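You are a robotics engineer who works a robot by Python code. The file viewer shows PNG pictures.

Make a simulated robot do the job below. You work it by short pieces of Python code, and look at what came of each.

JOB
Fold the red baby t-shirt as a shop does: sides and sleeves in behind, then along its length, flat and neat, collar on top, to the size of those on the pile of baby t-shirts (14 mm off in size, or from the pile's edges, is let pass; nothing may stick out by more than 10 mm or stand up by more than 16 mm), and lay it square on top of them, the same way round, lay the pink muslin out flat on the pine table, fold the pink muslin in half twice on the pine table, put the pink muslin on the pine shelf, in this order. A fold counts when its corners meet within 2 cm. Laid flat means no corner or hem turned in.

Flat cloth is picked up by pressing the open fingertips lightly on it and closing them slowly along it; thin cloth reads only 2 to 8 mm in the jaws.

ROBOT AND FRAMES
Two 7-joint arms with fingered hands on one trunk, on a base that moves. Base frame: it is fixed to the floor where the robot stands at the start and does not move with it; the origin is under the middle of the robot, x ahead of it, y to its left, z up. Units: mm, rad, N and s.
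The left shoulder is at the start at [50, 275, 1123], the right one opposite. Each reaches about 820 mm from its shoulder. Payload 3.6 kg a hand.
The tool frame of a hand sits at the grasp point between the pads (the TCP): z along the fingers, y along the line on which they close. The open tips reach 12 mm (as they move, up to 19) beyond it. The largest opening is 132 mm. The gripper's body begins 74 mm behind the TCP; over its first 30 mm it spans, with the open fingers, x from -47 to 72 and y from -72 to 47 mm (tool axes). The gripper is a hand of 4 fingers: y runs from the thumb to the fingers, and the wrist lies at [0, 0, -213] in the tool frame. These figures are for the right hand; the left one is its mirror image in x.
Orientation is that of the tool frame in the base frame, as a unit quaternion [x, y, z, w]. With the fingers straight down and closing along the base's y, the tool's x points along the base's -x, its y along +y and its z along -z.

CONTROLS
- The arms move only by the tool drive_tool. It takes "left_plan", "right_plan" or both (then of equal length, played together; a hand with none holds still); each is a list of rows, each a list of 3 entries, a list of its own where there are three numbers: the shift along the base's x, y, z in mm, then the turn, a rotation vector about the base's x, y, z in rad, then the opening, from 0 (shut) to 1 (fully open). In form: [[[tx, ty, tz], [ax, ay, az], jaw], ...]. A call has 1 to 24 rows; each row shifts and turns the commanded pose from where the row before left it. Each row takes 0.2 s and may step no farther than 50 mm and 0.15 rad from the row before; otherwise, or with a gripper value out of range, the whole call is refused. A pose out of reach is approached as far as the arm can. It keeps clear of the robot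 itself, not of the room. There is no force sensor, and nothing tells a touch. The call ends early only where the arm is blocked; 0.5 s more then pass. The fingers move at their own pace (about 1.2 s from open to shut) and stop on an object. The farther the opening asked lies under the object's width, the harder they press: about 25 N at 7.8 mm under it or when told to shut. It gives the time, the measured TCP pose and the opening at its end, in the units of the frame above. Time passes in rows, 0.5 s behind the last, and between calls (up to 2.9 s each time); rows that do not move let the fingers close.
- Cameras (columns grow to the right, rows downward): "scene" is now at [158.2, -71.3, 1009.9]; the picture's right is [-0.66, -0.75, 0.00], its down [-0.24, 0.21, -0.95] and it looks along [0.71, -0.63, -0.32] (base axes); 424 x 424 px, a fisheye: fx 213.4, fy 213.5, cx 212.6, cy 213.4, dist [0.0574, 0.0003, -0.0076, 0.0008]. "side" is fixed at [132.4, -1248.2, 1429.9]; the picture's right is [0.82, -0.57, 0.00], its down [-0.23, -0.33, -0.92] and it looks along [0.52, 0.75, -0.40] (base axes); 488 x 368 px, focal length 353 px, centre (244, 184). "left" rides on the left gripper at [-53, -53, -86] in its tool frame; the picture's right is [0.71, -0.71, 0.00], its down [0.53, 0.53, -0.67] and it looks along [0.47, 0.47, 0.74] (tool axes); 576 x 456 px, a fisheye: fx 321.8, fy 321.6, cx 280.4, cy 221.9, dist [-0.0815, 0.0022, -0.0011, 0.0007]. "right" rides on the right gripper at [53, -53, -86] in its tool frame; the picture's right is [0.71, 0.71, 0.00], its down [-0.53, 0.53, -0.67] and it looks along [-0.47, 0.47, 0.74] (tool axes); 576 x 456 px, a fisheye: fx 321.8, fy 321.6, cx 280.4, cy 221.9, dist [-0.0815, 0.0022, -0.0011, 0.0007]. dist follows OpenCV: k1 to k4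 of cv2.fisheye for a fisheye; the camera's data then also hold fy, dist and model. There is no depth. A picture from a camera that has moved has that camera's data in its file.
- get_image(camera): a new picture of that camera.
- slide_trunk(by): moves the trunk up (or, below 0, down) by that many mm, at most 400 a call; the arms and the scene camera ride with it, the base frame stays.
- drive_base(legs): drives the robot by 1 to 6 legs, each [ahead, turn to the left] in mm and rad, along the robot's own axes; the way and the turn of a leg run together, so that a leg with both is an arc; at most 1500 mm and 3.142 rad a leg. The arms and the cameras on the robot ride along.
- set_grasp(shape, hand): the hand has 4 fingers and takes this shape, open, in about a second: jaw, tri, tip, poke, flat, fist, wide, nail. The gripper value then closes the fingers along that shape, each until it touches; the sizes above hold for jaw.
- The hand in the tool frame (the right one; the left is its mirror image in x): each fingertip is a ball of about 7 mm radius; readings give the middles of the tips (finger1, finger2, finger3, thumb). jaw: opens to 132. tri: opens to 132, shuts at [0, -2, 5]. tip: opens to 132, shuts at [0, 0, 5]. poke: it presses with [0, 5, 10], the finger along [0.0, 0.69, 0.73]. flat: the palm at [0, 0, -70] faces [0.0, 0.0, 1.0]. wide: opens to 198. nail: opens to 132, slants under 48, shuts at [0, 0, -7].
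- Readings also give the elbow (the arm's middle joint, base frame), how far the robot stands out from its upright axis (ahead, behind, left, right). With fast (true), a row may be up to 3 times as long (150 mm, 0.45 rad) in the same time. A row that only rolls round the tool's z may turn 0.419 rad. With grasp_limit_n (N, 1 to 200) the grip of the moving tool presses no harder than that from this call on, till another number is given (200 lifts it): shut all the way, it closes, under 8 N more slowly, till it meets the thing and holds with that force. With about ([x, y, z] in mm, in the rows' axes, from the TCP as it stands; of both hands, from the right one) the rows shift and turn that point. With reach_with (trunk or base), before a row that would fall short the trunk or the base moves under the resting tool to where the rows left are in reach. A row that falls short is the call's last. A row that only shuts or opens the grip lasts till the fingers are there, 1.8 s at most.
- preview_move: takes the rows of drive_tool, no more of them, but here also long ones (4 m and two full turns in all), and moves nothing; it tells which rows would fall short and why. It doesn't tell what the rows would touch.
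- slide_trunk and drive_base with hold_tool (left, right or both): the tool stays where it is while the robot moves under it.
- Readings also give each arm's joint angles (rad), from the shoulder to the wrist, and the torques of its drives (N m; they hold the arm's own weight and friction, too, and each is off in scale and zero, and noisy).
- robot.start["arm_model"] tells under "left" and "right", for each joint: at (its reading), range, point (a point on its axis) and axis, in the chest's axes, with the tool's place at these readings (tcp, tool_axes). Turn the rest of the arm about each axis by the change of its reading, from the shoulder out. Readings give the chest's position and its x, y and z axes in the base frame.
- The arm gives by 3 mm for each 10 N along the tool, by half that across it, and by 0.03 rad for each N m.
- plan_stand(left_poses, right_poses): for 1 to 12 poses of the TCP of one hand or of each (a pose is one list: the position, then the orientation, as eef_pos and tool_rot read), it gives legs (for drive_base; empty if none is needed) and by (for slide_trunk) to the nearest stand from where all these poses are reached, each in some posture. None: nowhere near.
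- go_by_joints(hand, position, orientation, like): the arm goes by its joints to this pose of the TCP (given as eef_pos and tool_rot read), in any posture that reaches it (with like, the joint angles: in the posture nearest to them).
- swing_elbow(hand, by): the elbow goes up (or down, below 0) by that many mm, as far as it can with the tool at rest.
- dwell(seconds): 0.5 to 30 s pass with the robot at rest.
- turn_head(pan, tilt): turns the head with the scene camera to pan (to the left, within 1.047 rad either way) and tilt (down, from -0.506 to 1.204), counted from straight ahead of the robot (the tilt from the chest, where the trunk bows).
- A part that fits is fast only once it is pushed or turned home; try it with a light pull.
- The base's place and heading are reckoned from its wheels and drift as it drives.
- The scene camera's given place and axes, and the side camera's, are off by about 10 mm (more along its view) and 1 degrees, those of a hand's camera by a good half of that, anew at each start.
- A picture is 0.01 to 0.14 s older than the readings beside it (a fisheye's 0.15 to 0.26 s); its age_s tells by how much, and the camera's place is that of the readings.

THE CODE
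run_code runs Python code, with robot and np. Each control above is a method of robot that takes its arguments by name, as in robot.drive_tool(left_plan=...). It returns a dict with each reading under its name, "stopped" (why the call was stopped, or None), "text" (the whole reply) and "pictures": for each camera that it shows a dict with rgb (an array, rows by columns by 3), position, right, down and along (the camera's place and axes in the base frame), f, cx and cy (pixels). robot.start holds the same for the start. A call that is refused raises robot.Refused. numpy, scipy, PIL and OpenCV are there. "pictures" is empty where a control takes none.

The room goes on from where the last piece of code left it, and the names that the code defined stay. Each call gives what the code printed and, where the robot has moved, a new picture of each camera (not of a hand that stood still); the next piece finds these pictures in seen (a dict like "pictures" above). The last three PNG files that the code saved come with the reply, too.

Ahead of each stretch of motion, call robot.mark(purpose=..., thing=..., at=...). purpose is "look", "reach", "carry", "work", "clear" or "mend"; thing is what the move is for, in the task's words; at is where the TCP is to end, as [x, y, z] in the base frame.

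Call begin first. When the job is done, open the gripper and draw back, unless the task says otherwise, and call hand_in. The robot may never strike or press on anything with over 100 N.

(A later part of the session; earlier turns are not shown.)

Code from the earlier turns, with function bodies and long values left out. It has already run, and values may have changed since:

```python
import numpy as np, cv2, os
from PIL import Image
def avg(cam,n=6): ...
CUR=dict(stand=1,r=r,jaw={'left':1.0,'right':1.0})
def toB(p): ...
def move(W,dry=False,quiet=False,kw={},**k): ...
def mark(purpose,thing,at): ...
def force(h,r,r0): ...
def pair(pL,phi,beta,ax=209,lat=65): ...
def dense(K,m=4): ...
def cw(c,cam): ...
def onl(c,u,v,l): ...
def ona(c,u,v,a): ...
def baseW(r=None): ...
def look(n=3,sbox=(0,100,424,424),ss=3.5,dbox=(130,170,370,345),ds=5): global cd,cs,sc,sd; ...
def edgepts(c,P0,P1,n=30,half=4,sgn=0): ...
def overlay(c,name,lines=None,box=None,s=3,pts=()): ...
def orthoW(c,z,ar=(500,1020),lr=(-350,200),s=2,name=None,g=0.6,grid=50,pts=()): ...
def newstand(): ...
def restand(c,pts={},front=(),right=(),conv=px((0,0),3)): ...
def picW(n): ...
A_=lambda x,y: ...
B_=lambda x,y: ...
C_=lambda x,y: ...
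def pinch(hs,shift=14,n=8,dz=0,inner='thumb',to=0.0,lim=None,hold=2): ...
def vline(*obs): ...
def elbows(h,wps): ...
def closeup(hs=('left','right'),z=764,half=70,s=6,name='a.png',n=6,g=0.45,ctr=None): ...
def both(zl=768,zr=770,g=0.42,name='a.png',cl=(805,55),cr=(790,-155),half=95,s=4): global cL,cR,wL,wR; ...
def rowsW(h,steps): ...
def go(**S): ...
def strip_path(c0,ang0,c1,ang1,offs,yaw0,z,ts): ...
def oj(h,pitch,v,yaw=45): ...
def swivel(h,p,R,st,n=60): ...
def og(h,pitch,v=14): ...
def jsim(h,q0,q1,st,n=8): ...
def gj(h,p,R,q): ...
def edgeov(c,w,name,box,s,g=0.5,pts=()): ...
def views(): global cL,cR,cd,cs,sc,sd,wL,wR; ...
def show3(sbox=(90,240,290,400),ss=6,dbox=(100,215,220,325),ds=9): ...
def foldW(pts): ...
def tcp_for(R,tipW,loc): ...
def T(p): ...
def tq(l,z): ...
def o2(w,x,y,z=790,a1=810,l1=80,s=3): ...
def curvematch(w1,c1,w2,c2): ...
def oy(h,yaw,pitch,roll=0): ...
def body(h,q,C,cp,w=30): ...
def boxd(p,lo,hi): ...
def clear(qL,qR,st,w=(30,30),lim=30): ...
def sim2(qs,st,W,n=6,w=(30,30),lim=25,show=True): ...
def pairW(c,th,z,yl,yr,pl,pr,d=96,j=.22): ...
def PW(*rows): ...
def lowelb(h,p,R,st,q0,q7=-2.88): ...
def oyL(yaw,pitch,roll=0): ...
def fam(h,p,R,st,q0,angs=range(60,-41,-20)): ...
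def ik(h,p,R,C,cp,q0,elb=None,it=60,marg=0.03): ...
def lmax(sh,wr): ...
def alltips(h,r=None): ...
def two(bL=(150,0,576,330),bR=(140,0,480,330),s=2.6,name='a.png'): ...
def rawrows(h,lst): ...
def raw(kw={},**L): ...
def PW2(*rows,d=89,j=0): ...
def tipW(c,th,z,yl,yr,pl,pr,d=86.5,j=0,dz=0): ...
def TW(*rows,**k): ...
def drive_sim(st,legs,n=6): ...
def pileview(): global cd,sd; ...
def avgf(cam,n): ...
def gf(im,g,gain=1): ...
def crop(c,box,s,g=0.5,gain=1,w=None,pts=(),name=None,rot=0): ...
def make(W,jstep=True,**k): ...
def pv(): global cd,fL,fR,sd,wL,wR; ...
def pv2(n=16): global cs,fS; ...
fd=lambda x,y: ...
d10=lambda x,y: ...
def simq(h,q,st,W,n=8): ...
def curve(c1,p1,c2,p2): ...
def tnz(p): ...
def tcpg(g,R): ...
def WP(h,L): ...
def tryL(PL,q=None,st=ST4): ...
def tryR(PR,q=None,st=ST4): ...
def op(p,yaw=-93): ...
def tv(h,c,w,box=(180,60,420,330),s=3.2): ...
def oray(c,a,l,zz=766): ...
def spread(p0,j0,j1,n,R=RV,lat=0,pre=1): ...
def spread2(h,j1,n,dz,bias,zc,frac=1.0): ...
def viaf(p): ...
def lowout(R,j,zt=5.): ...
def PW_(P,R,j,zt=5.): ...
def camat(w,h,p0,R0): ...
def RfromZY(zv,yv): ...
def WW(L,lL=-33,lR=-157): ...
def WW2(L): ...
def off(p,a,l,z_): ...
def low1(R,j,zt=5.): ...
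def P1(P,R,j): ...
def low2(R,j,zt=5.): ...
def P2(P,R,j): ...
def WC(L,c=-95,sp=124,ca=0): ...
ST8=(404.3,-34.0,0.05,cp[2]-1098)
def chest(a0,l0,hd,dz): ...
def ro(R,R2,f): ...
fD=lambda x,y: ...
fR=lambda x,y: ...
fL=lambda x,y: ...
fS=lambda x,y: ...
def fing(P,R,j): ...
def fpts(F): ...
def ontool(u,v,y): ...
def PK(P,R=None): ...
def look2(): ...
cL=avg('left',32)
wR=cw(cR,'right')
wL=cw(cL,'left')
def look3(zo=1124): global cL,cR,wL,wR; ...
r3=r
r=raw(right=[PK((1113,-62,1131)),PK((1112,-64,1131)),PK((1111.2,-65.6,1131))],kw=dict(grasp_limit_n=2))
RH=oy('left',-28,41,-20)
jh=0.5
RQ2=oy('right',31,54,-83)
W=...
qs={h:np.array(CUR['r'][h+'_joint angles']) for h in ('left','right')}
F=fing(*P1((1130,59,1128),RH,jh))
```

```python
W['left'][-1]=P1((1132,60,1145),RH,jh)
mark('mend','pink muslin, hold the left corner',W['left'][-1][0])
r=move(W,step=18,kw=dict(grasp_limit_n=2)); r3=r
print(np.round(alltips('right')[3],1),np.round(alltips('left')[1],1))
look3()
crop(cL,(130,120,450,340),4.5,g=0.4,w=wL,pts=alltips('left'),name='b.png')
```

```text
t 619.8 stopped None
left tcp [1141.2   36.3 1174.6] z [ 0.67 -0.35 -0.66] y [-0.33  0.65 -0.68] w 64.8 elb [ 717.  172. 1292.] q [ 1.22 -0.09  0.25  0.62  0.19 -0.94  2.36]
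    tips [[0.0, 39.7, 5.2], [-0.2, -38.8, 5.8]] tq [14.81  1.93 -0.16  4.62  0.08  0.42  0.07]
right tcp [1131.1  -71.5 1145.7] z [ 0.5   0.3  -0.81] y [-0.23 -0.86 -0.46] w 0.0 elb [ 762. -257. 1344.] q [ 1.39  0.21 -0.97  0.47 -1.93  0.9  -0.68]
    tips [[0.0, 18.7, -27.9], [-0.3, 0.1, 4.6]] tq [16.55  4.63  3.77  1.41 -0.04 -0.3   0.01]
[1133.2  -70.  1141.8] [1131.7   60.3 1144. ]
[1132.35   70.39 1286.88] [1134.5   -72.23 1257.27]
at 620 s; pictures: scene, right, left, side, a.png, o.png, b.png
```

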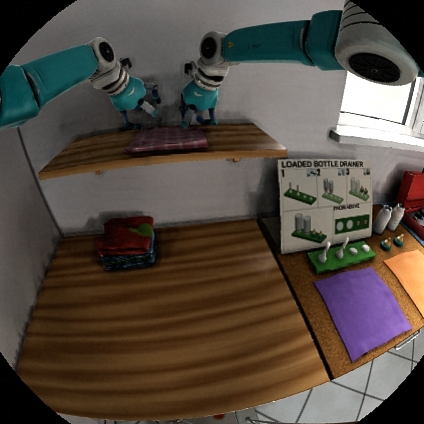

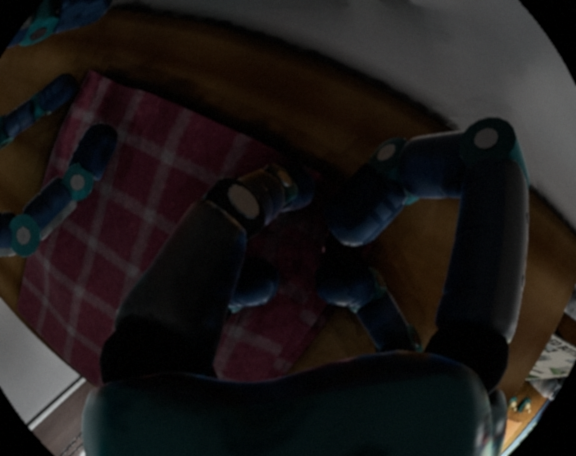

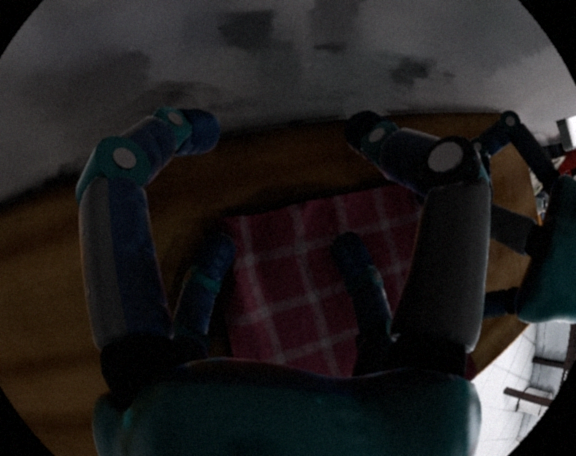

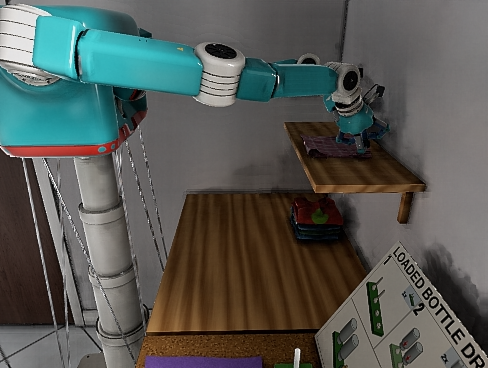

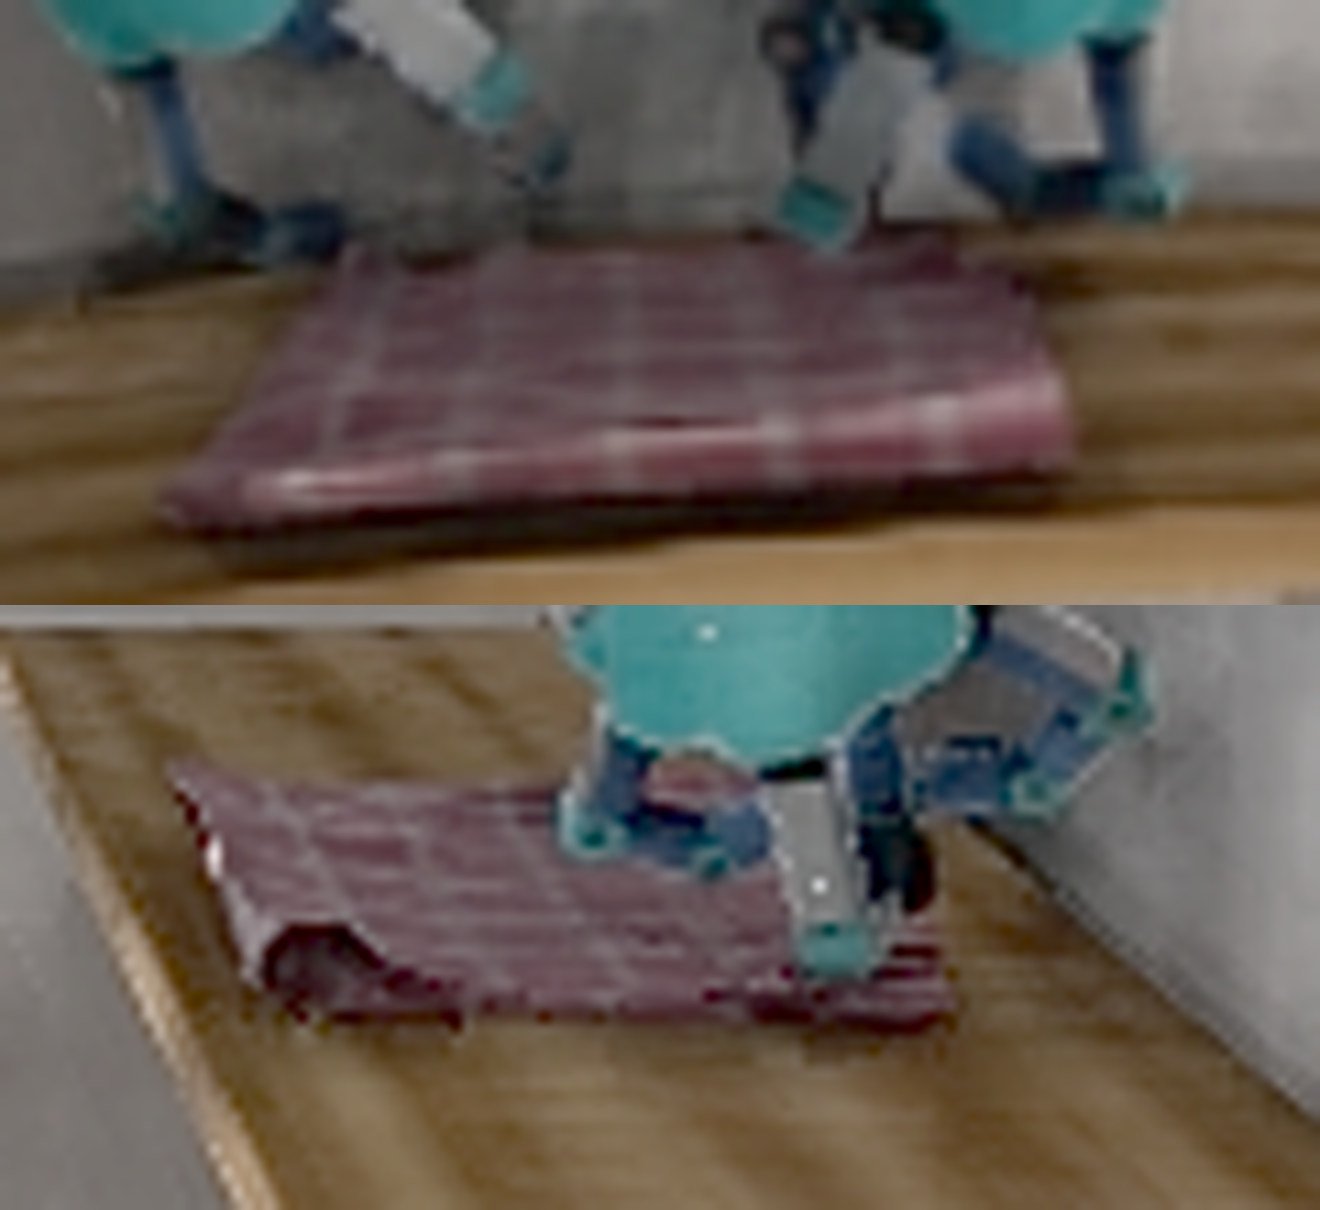

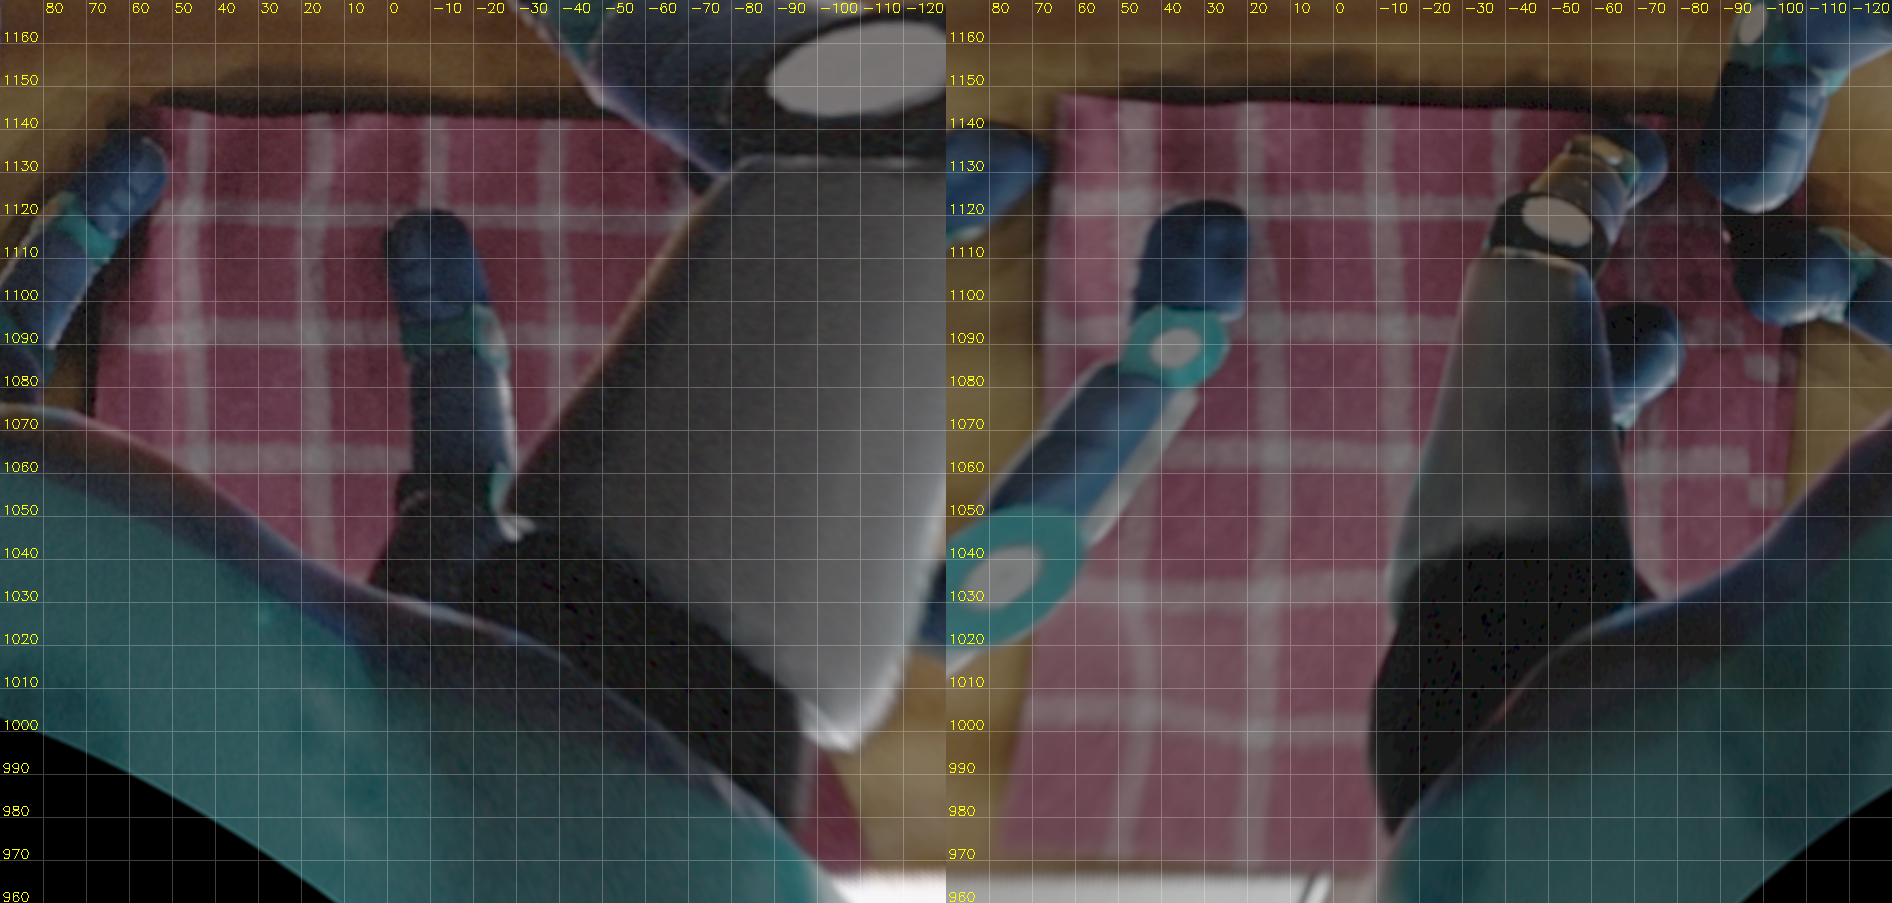

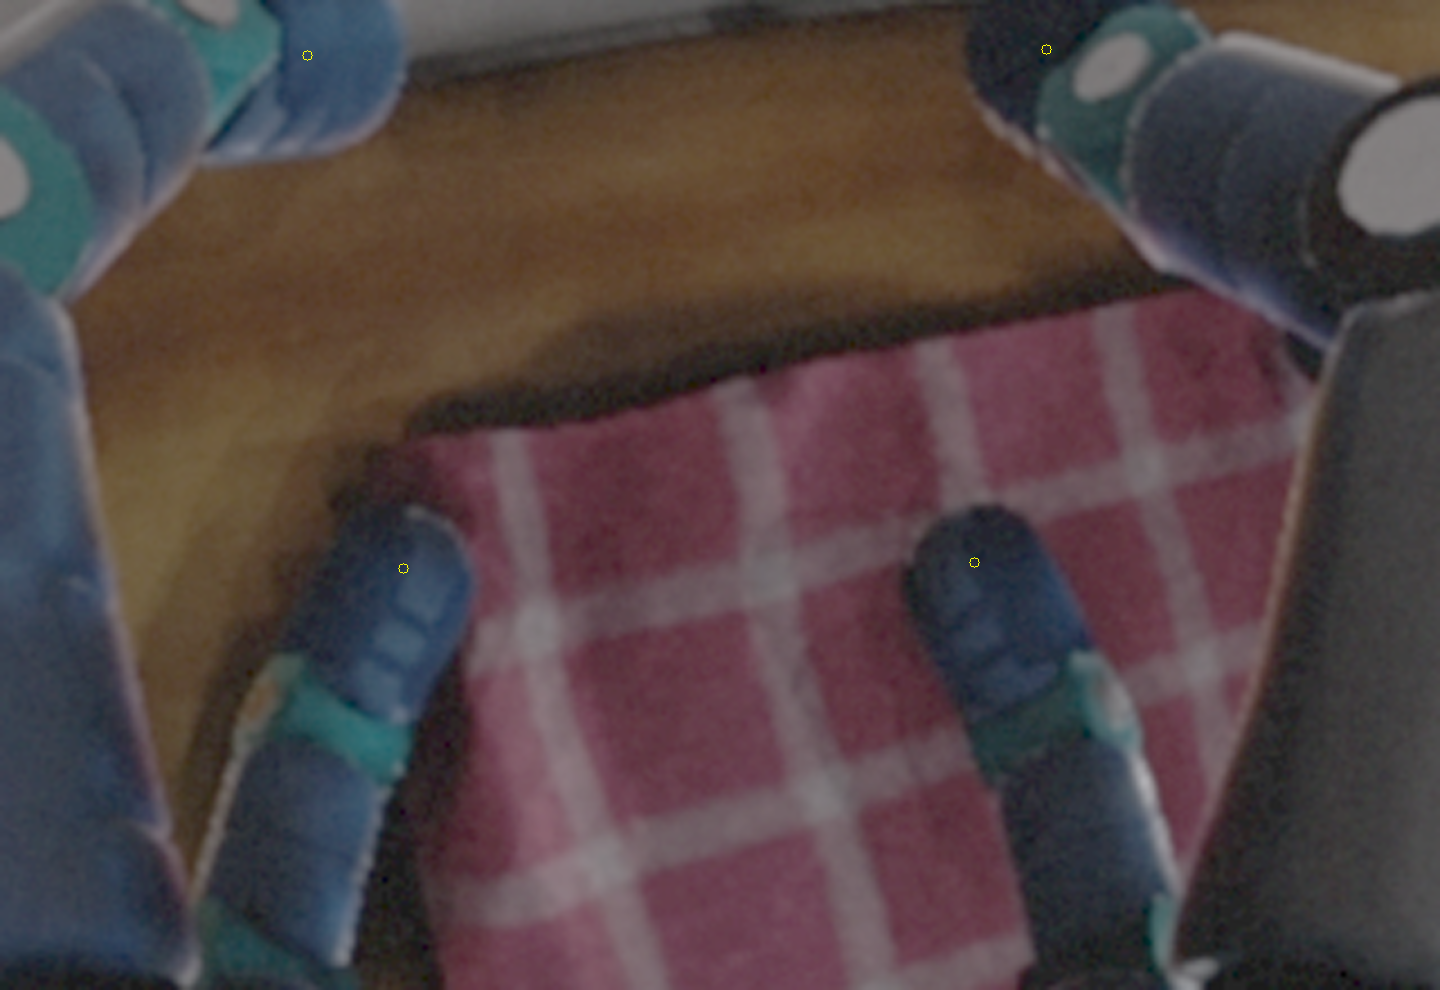

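```python
Ll=[P1(p,RH,jh) for p in [(1133,65,1139),(1133,63.5,1133.5),(1133,60.5,1131),(1133,59.5,1128.5),(1133,59.5,1126.8),(1133,59.5,1126.8),(1133,59.5,1126.8)]]
Lr=[PK(p,RQ2) for p in [(1134.5,-69,1140),(1135,-69,1139),(1135,-69,1138),(1135,-69,1136),(1135,-69,1134),(1135,-69,1132),(1135,-69,1130.8)]]
mark('mend','pink muslin, draw the top layer back',PK((1135,-79,1131),RQ2)[0])
r=raw(left=Ll,right=Lr,kw=dict(grasp_limit_n=2))
fl=force('left',r,r3); fr_=force('right',r,r3)
print(fl.round(1),fr_.round(1),np.round(alltips('left')[1],1),np.round(alltips('right')[3],1))
look3()
```

```text
t 621.3 stopped None
left tcp [1143.6   35.8 1157.5] z [ 0.66 -0.35 -0.66] y [-0.33  0.65 -0.68] w 64.2 elb [ 717.  172. 1296.] q [ 1.24 -0.09  0.26  0.53  0.2  -0.87  2.33]
    tips [[-0.5, 38.0, 4.8], [-0.2, -38.8, 5.8]] tq [14.53  2.46 -0.32  3.31  0.08  0.19  0.07]
right tcp [1132.3  -71.5 1135.4] z [ 0.5   0.3  -0.81] y [-0.23 -0.86 -0.46] w 0.0 elb [ 760. -247. 1342.] q [ 1.39  0.17 -0.96  0.39 -1.92  0.88 -0.73]
    tips [[0.0, 18.7, -27.9], [-0.3, 0.1, 4.6]] tq [16.96  4.3   3.17  1.52  0.07 -0.31  0.04]
[ 0.5 -0.8  0.8] [ 0.3 -0.3 -0.3] [1134.6   59.2 1128.5] [1134.3  -70.1 1131.5]
[1134.5    69.56 1270.09] [1135.49  -72.28 1247.06]
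at 621 s; pictures: scene, right, left, side, a.png, o.png
```

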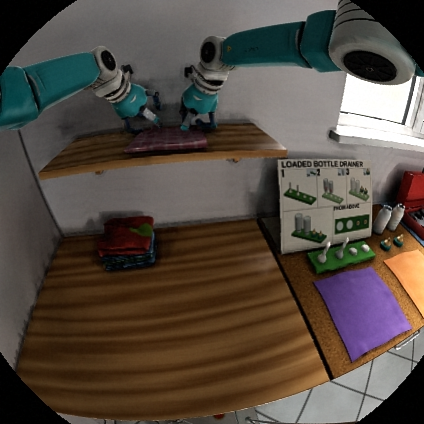

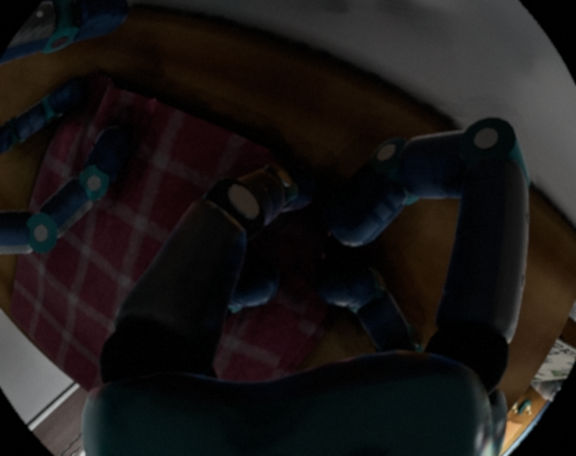

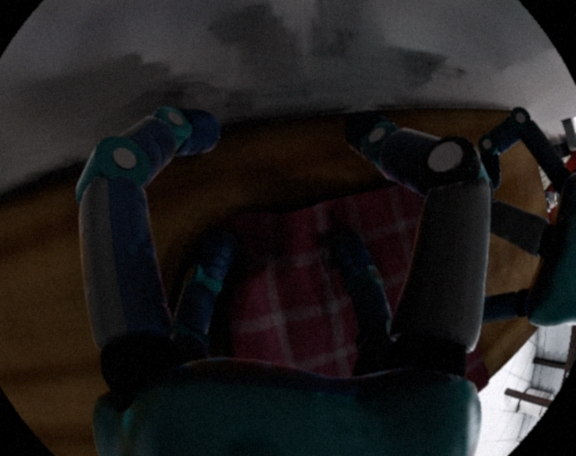

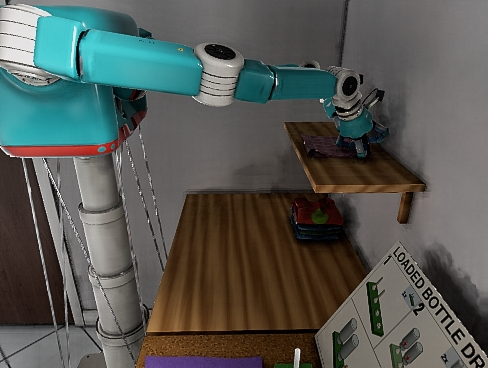

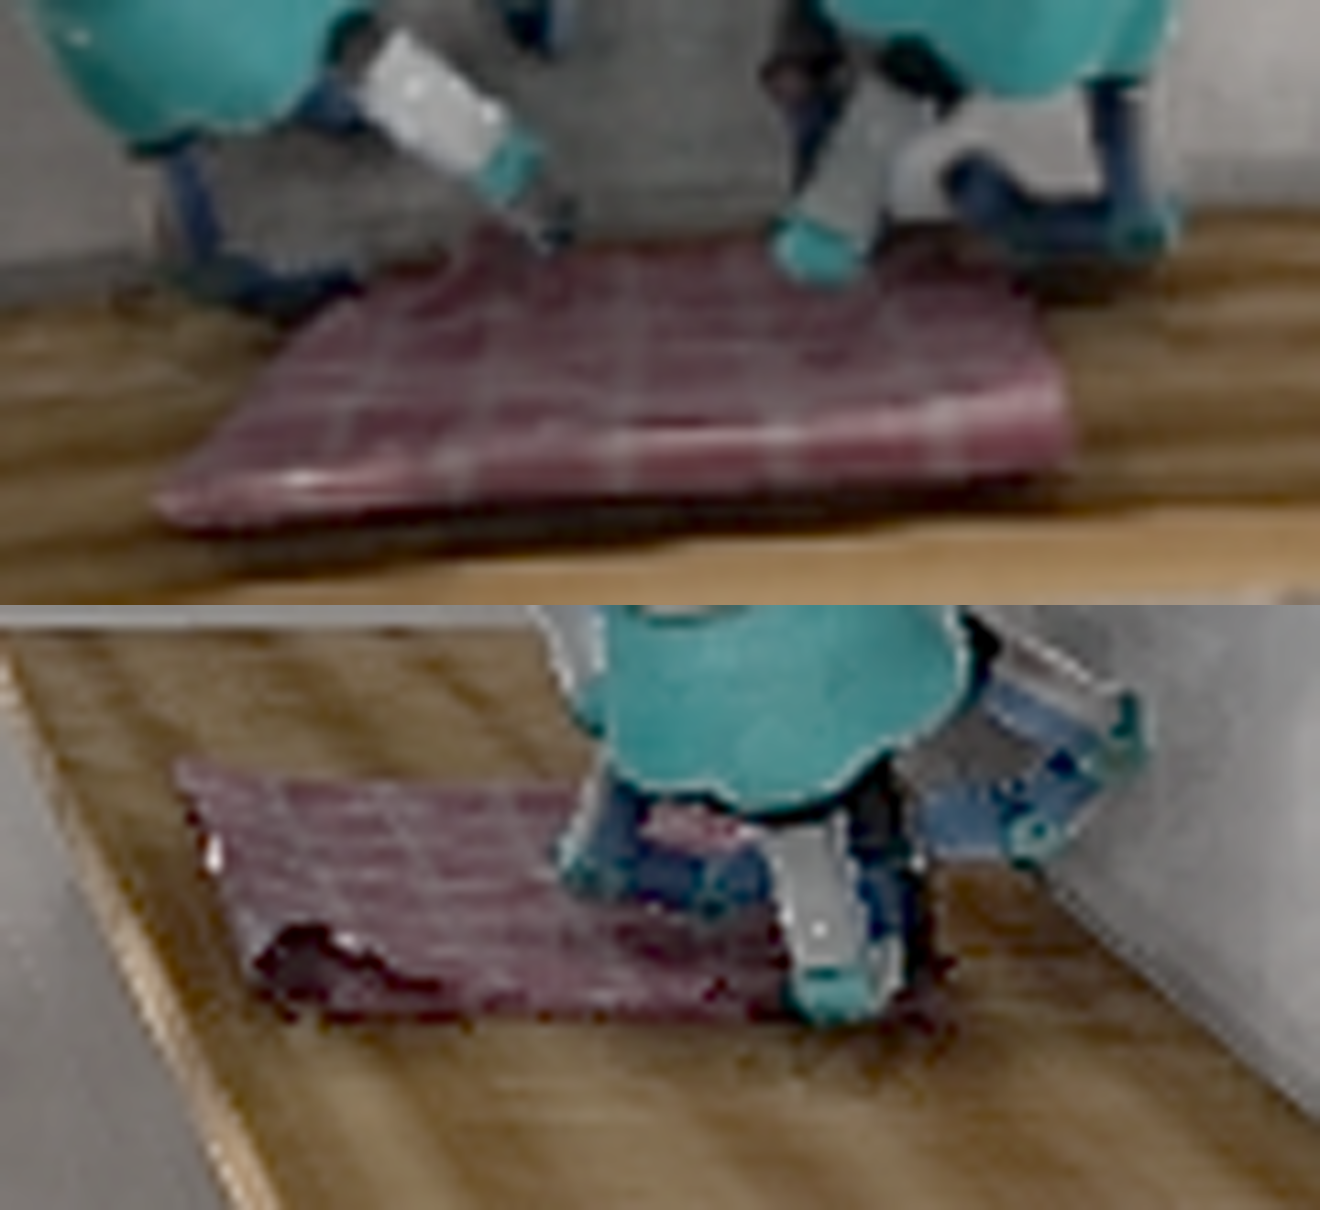

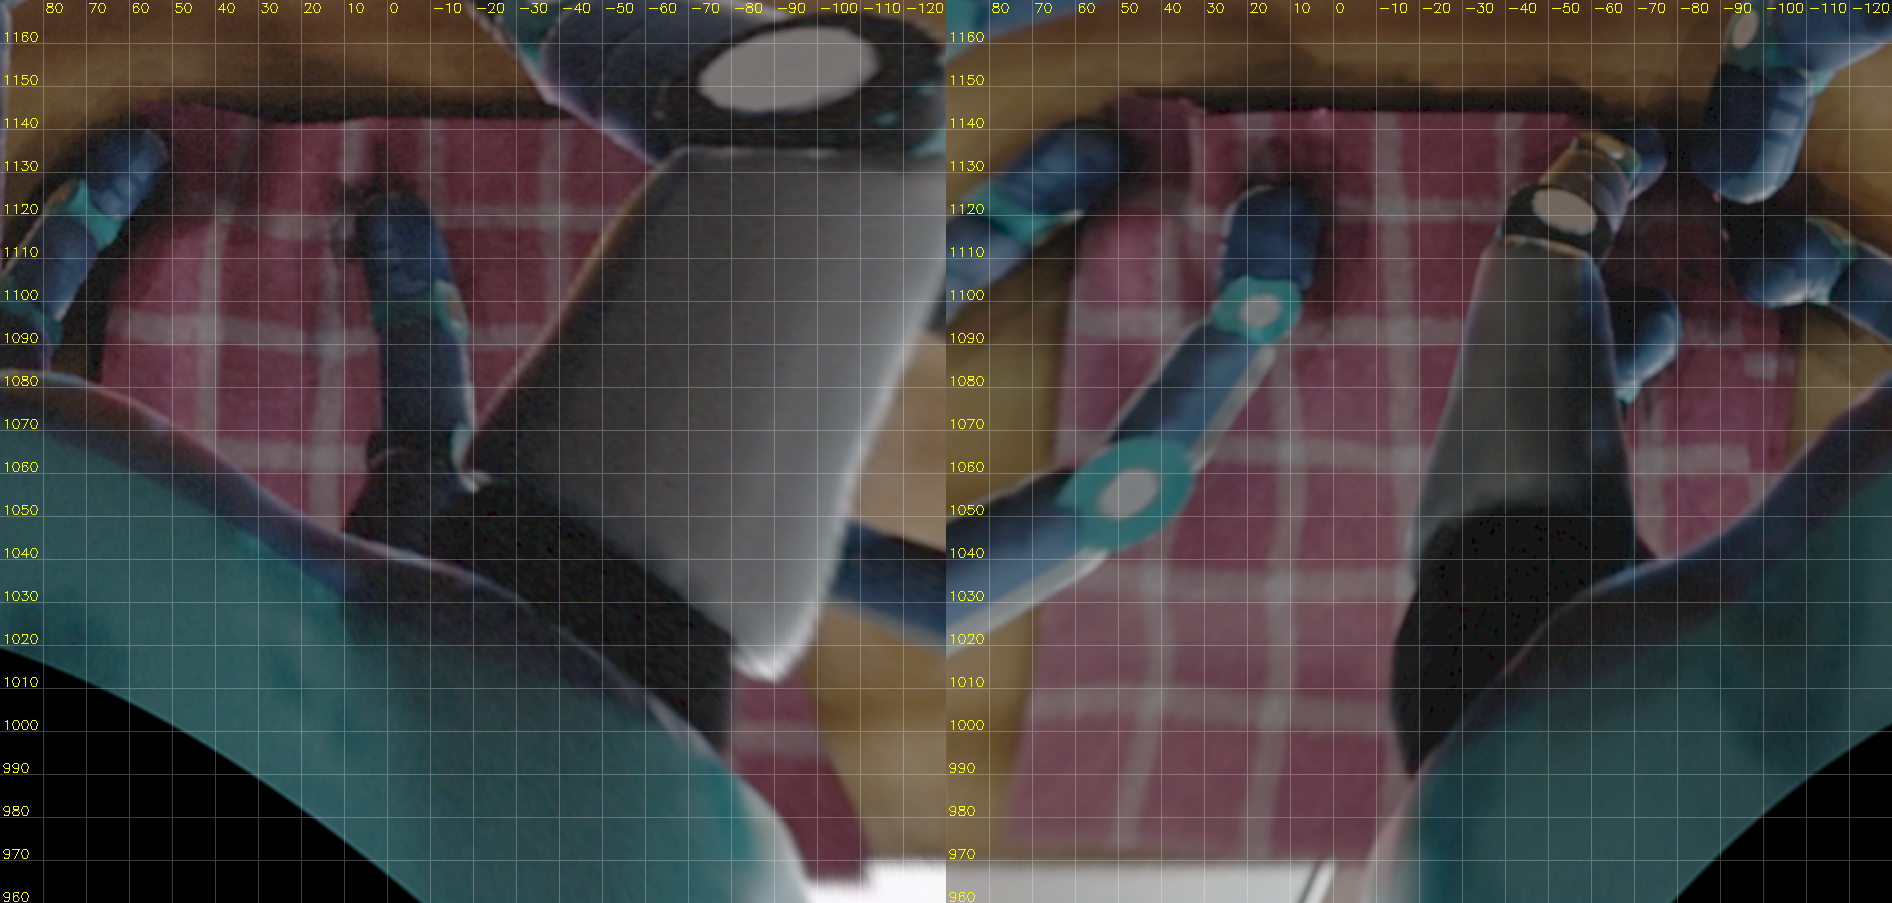

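```python
pinL=P1((1133,59,1125.3),RH,jh)
Lr=[PK(p,RQ2) for p in [(1135,-69,1129.8),(1135,-69,1129.5),(1134.8,-72,1129.5),(1134.5,-75,1129.5)]]
r=raw(left=[pinL]*4,right=Lr,kw=dict(grasp_limit_n=2))
fl=force('left',r,r3); fr_=force('right',r,r3)
print(fl.round(1),fr_.round(1),np.round(alltips('left')[1],1),np.round(alltips('right')[3],1))
look3()
```

```text
t 622.6 stopped None
left tcp [1143.3   35.4 1157.4] z [ 0.67 -0.35 -0.66] y [-0.33  0.66 -0.68] w 64.2 elb [ 718.  171. 1296.] q [ 1.23 -0.09  0.26  0.53  0.19 -0.87  2.34]
    tips [[-0.5, 38.0, 4.8], [-0.2, -38.8, 5.8]] tq [12.79  1.69 -0.27  2.55  0.02 -0.19  0.13]
right tcp [1131.3  -77.2 1134.4] z [ 0.5   0.3  -0.81] y [-0.23 -0.86 -0.46] w 0.0 elb [ 762. -260. 1338.] q [ 1.37  0.21 -0.97  0.46 -1.93  0.88 -0.7 ]
    tips [[0.0, 18.7, -27.9], [-0.3, 0.1, 4.6]] tq [15.74  4.13  3.12  0.97  0.07  0.01 -0.05]
[ 0.7 -0.2  3.2] [0.6 0.  1.3] [1134.4   59.  1128.5] [1133.3  -75.7 1130.5]
[1133.91   68.79 1269.98] [1134.37  -78.03 1246.15]
at 623 s; pictures: scene, right, side, a.png, o.png
```

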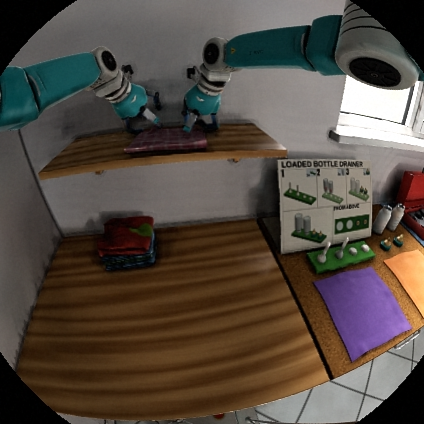

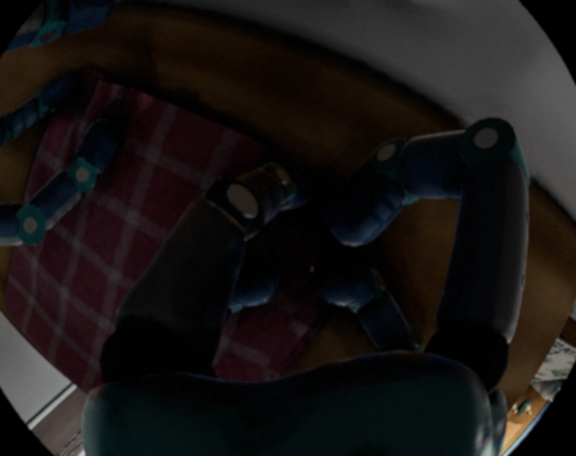

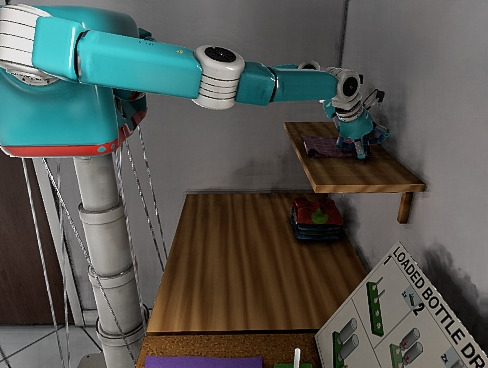

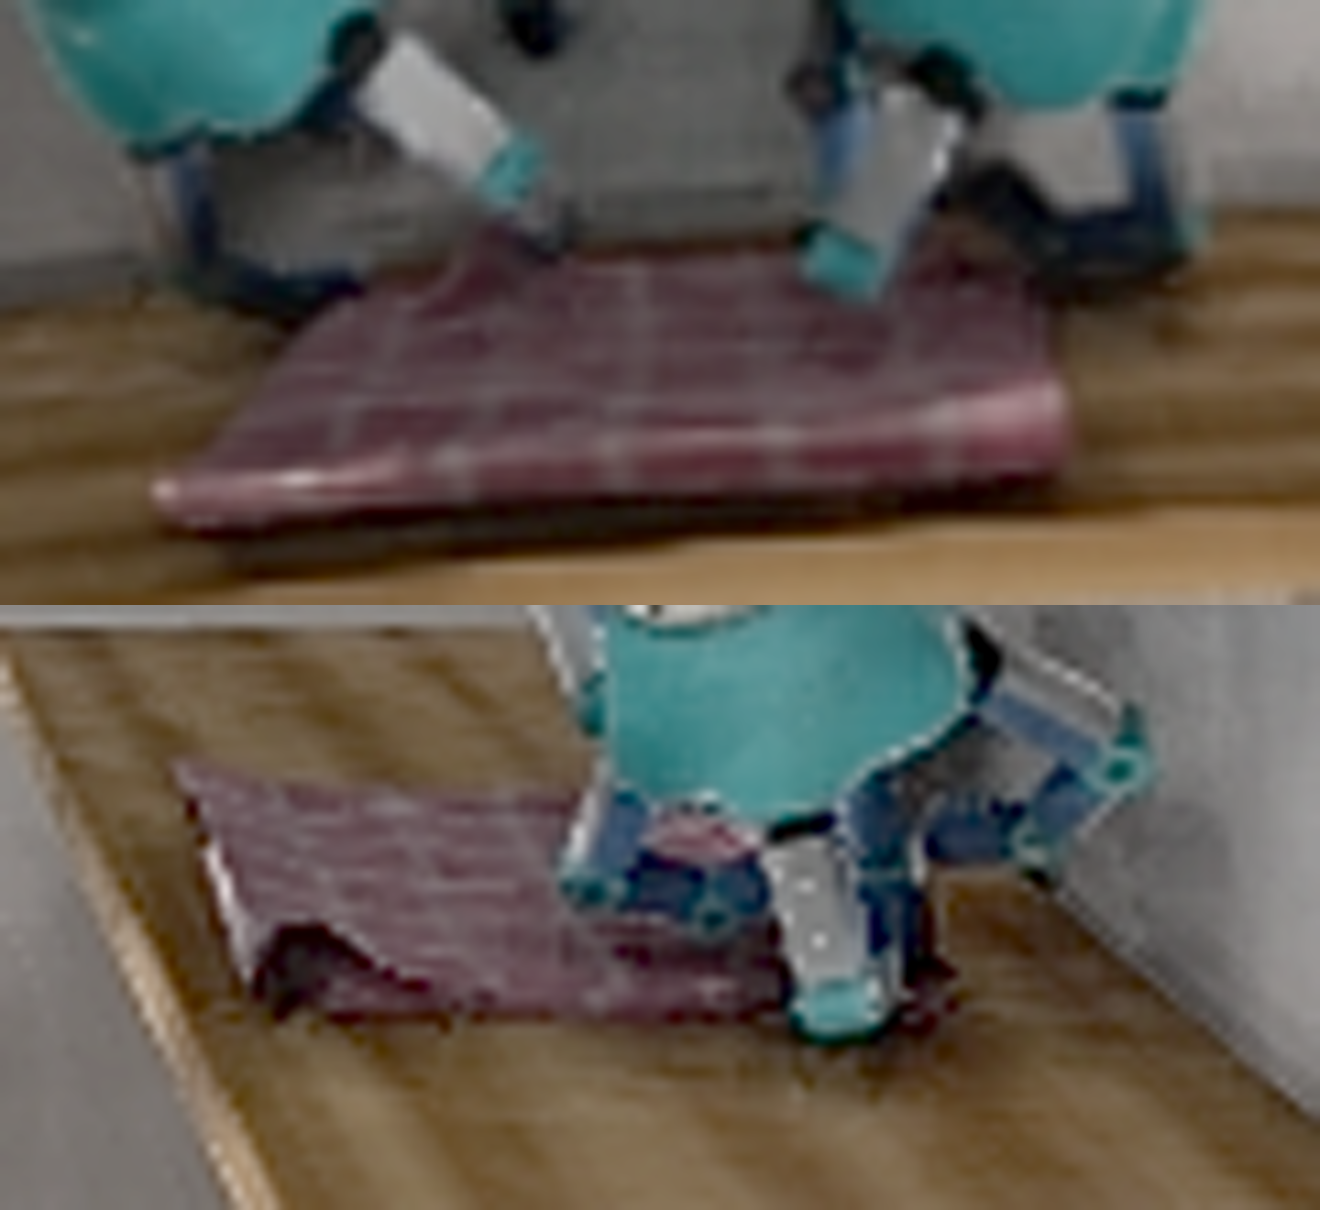

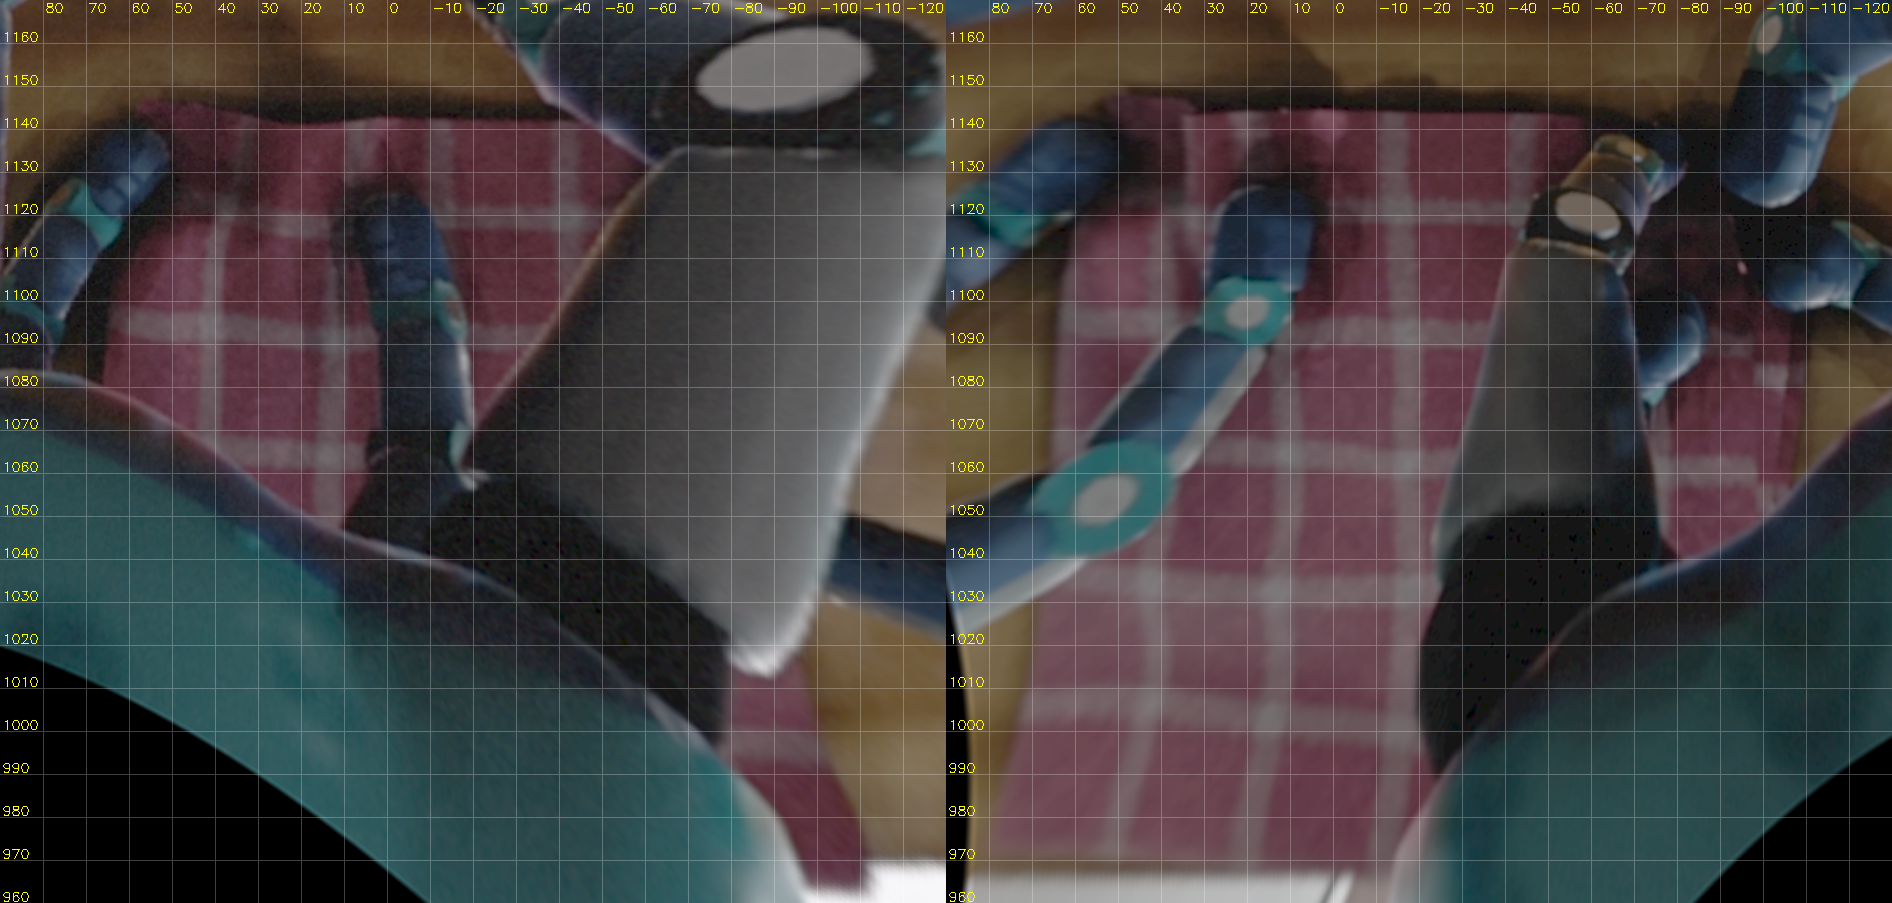

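```python
cR=avg('right',40); cL=avg('left',40); wR=cw(cR,'right'); wL=cw(cL,'left')
def boost(im,lo=0,hi=45):
    return (np.clip((im.astype(float)-lo)/(hi-lo),0,1)**0.6*255).astype(np.uint8)
print(cR['rgb'].dtype,cR['rgb'][200,320],cR['rgb'][150,200])
a=cv2.resize(boost(cR['rgb'][60:360,40:440],0,60),None,fx=4,fy=4,interpolation=cv2.INTER_CUBIC); Image.fromarray(a).save('a.png')
b=cv2.resize(boost(cL['rgb'][170:370,160:440],0,70),None,fx=5.5,fy=5.5,interpolation=cv2.INTER_CUBIC); Image.fromarray(b).save('b.png')
```

```text
uint8 [1 1 1] [24  6  9]
at 623 s; pictures: a.png, b.png
```

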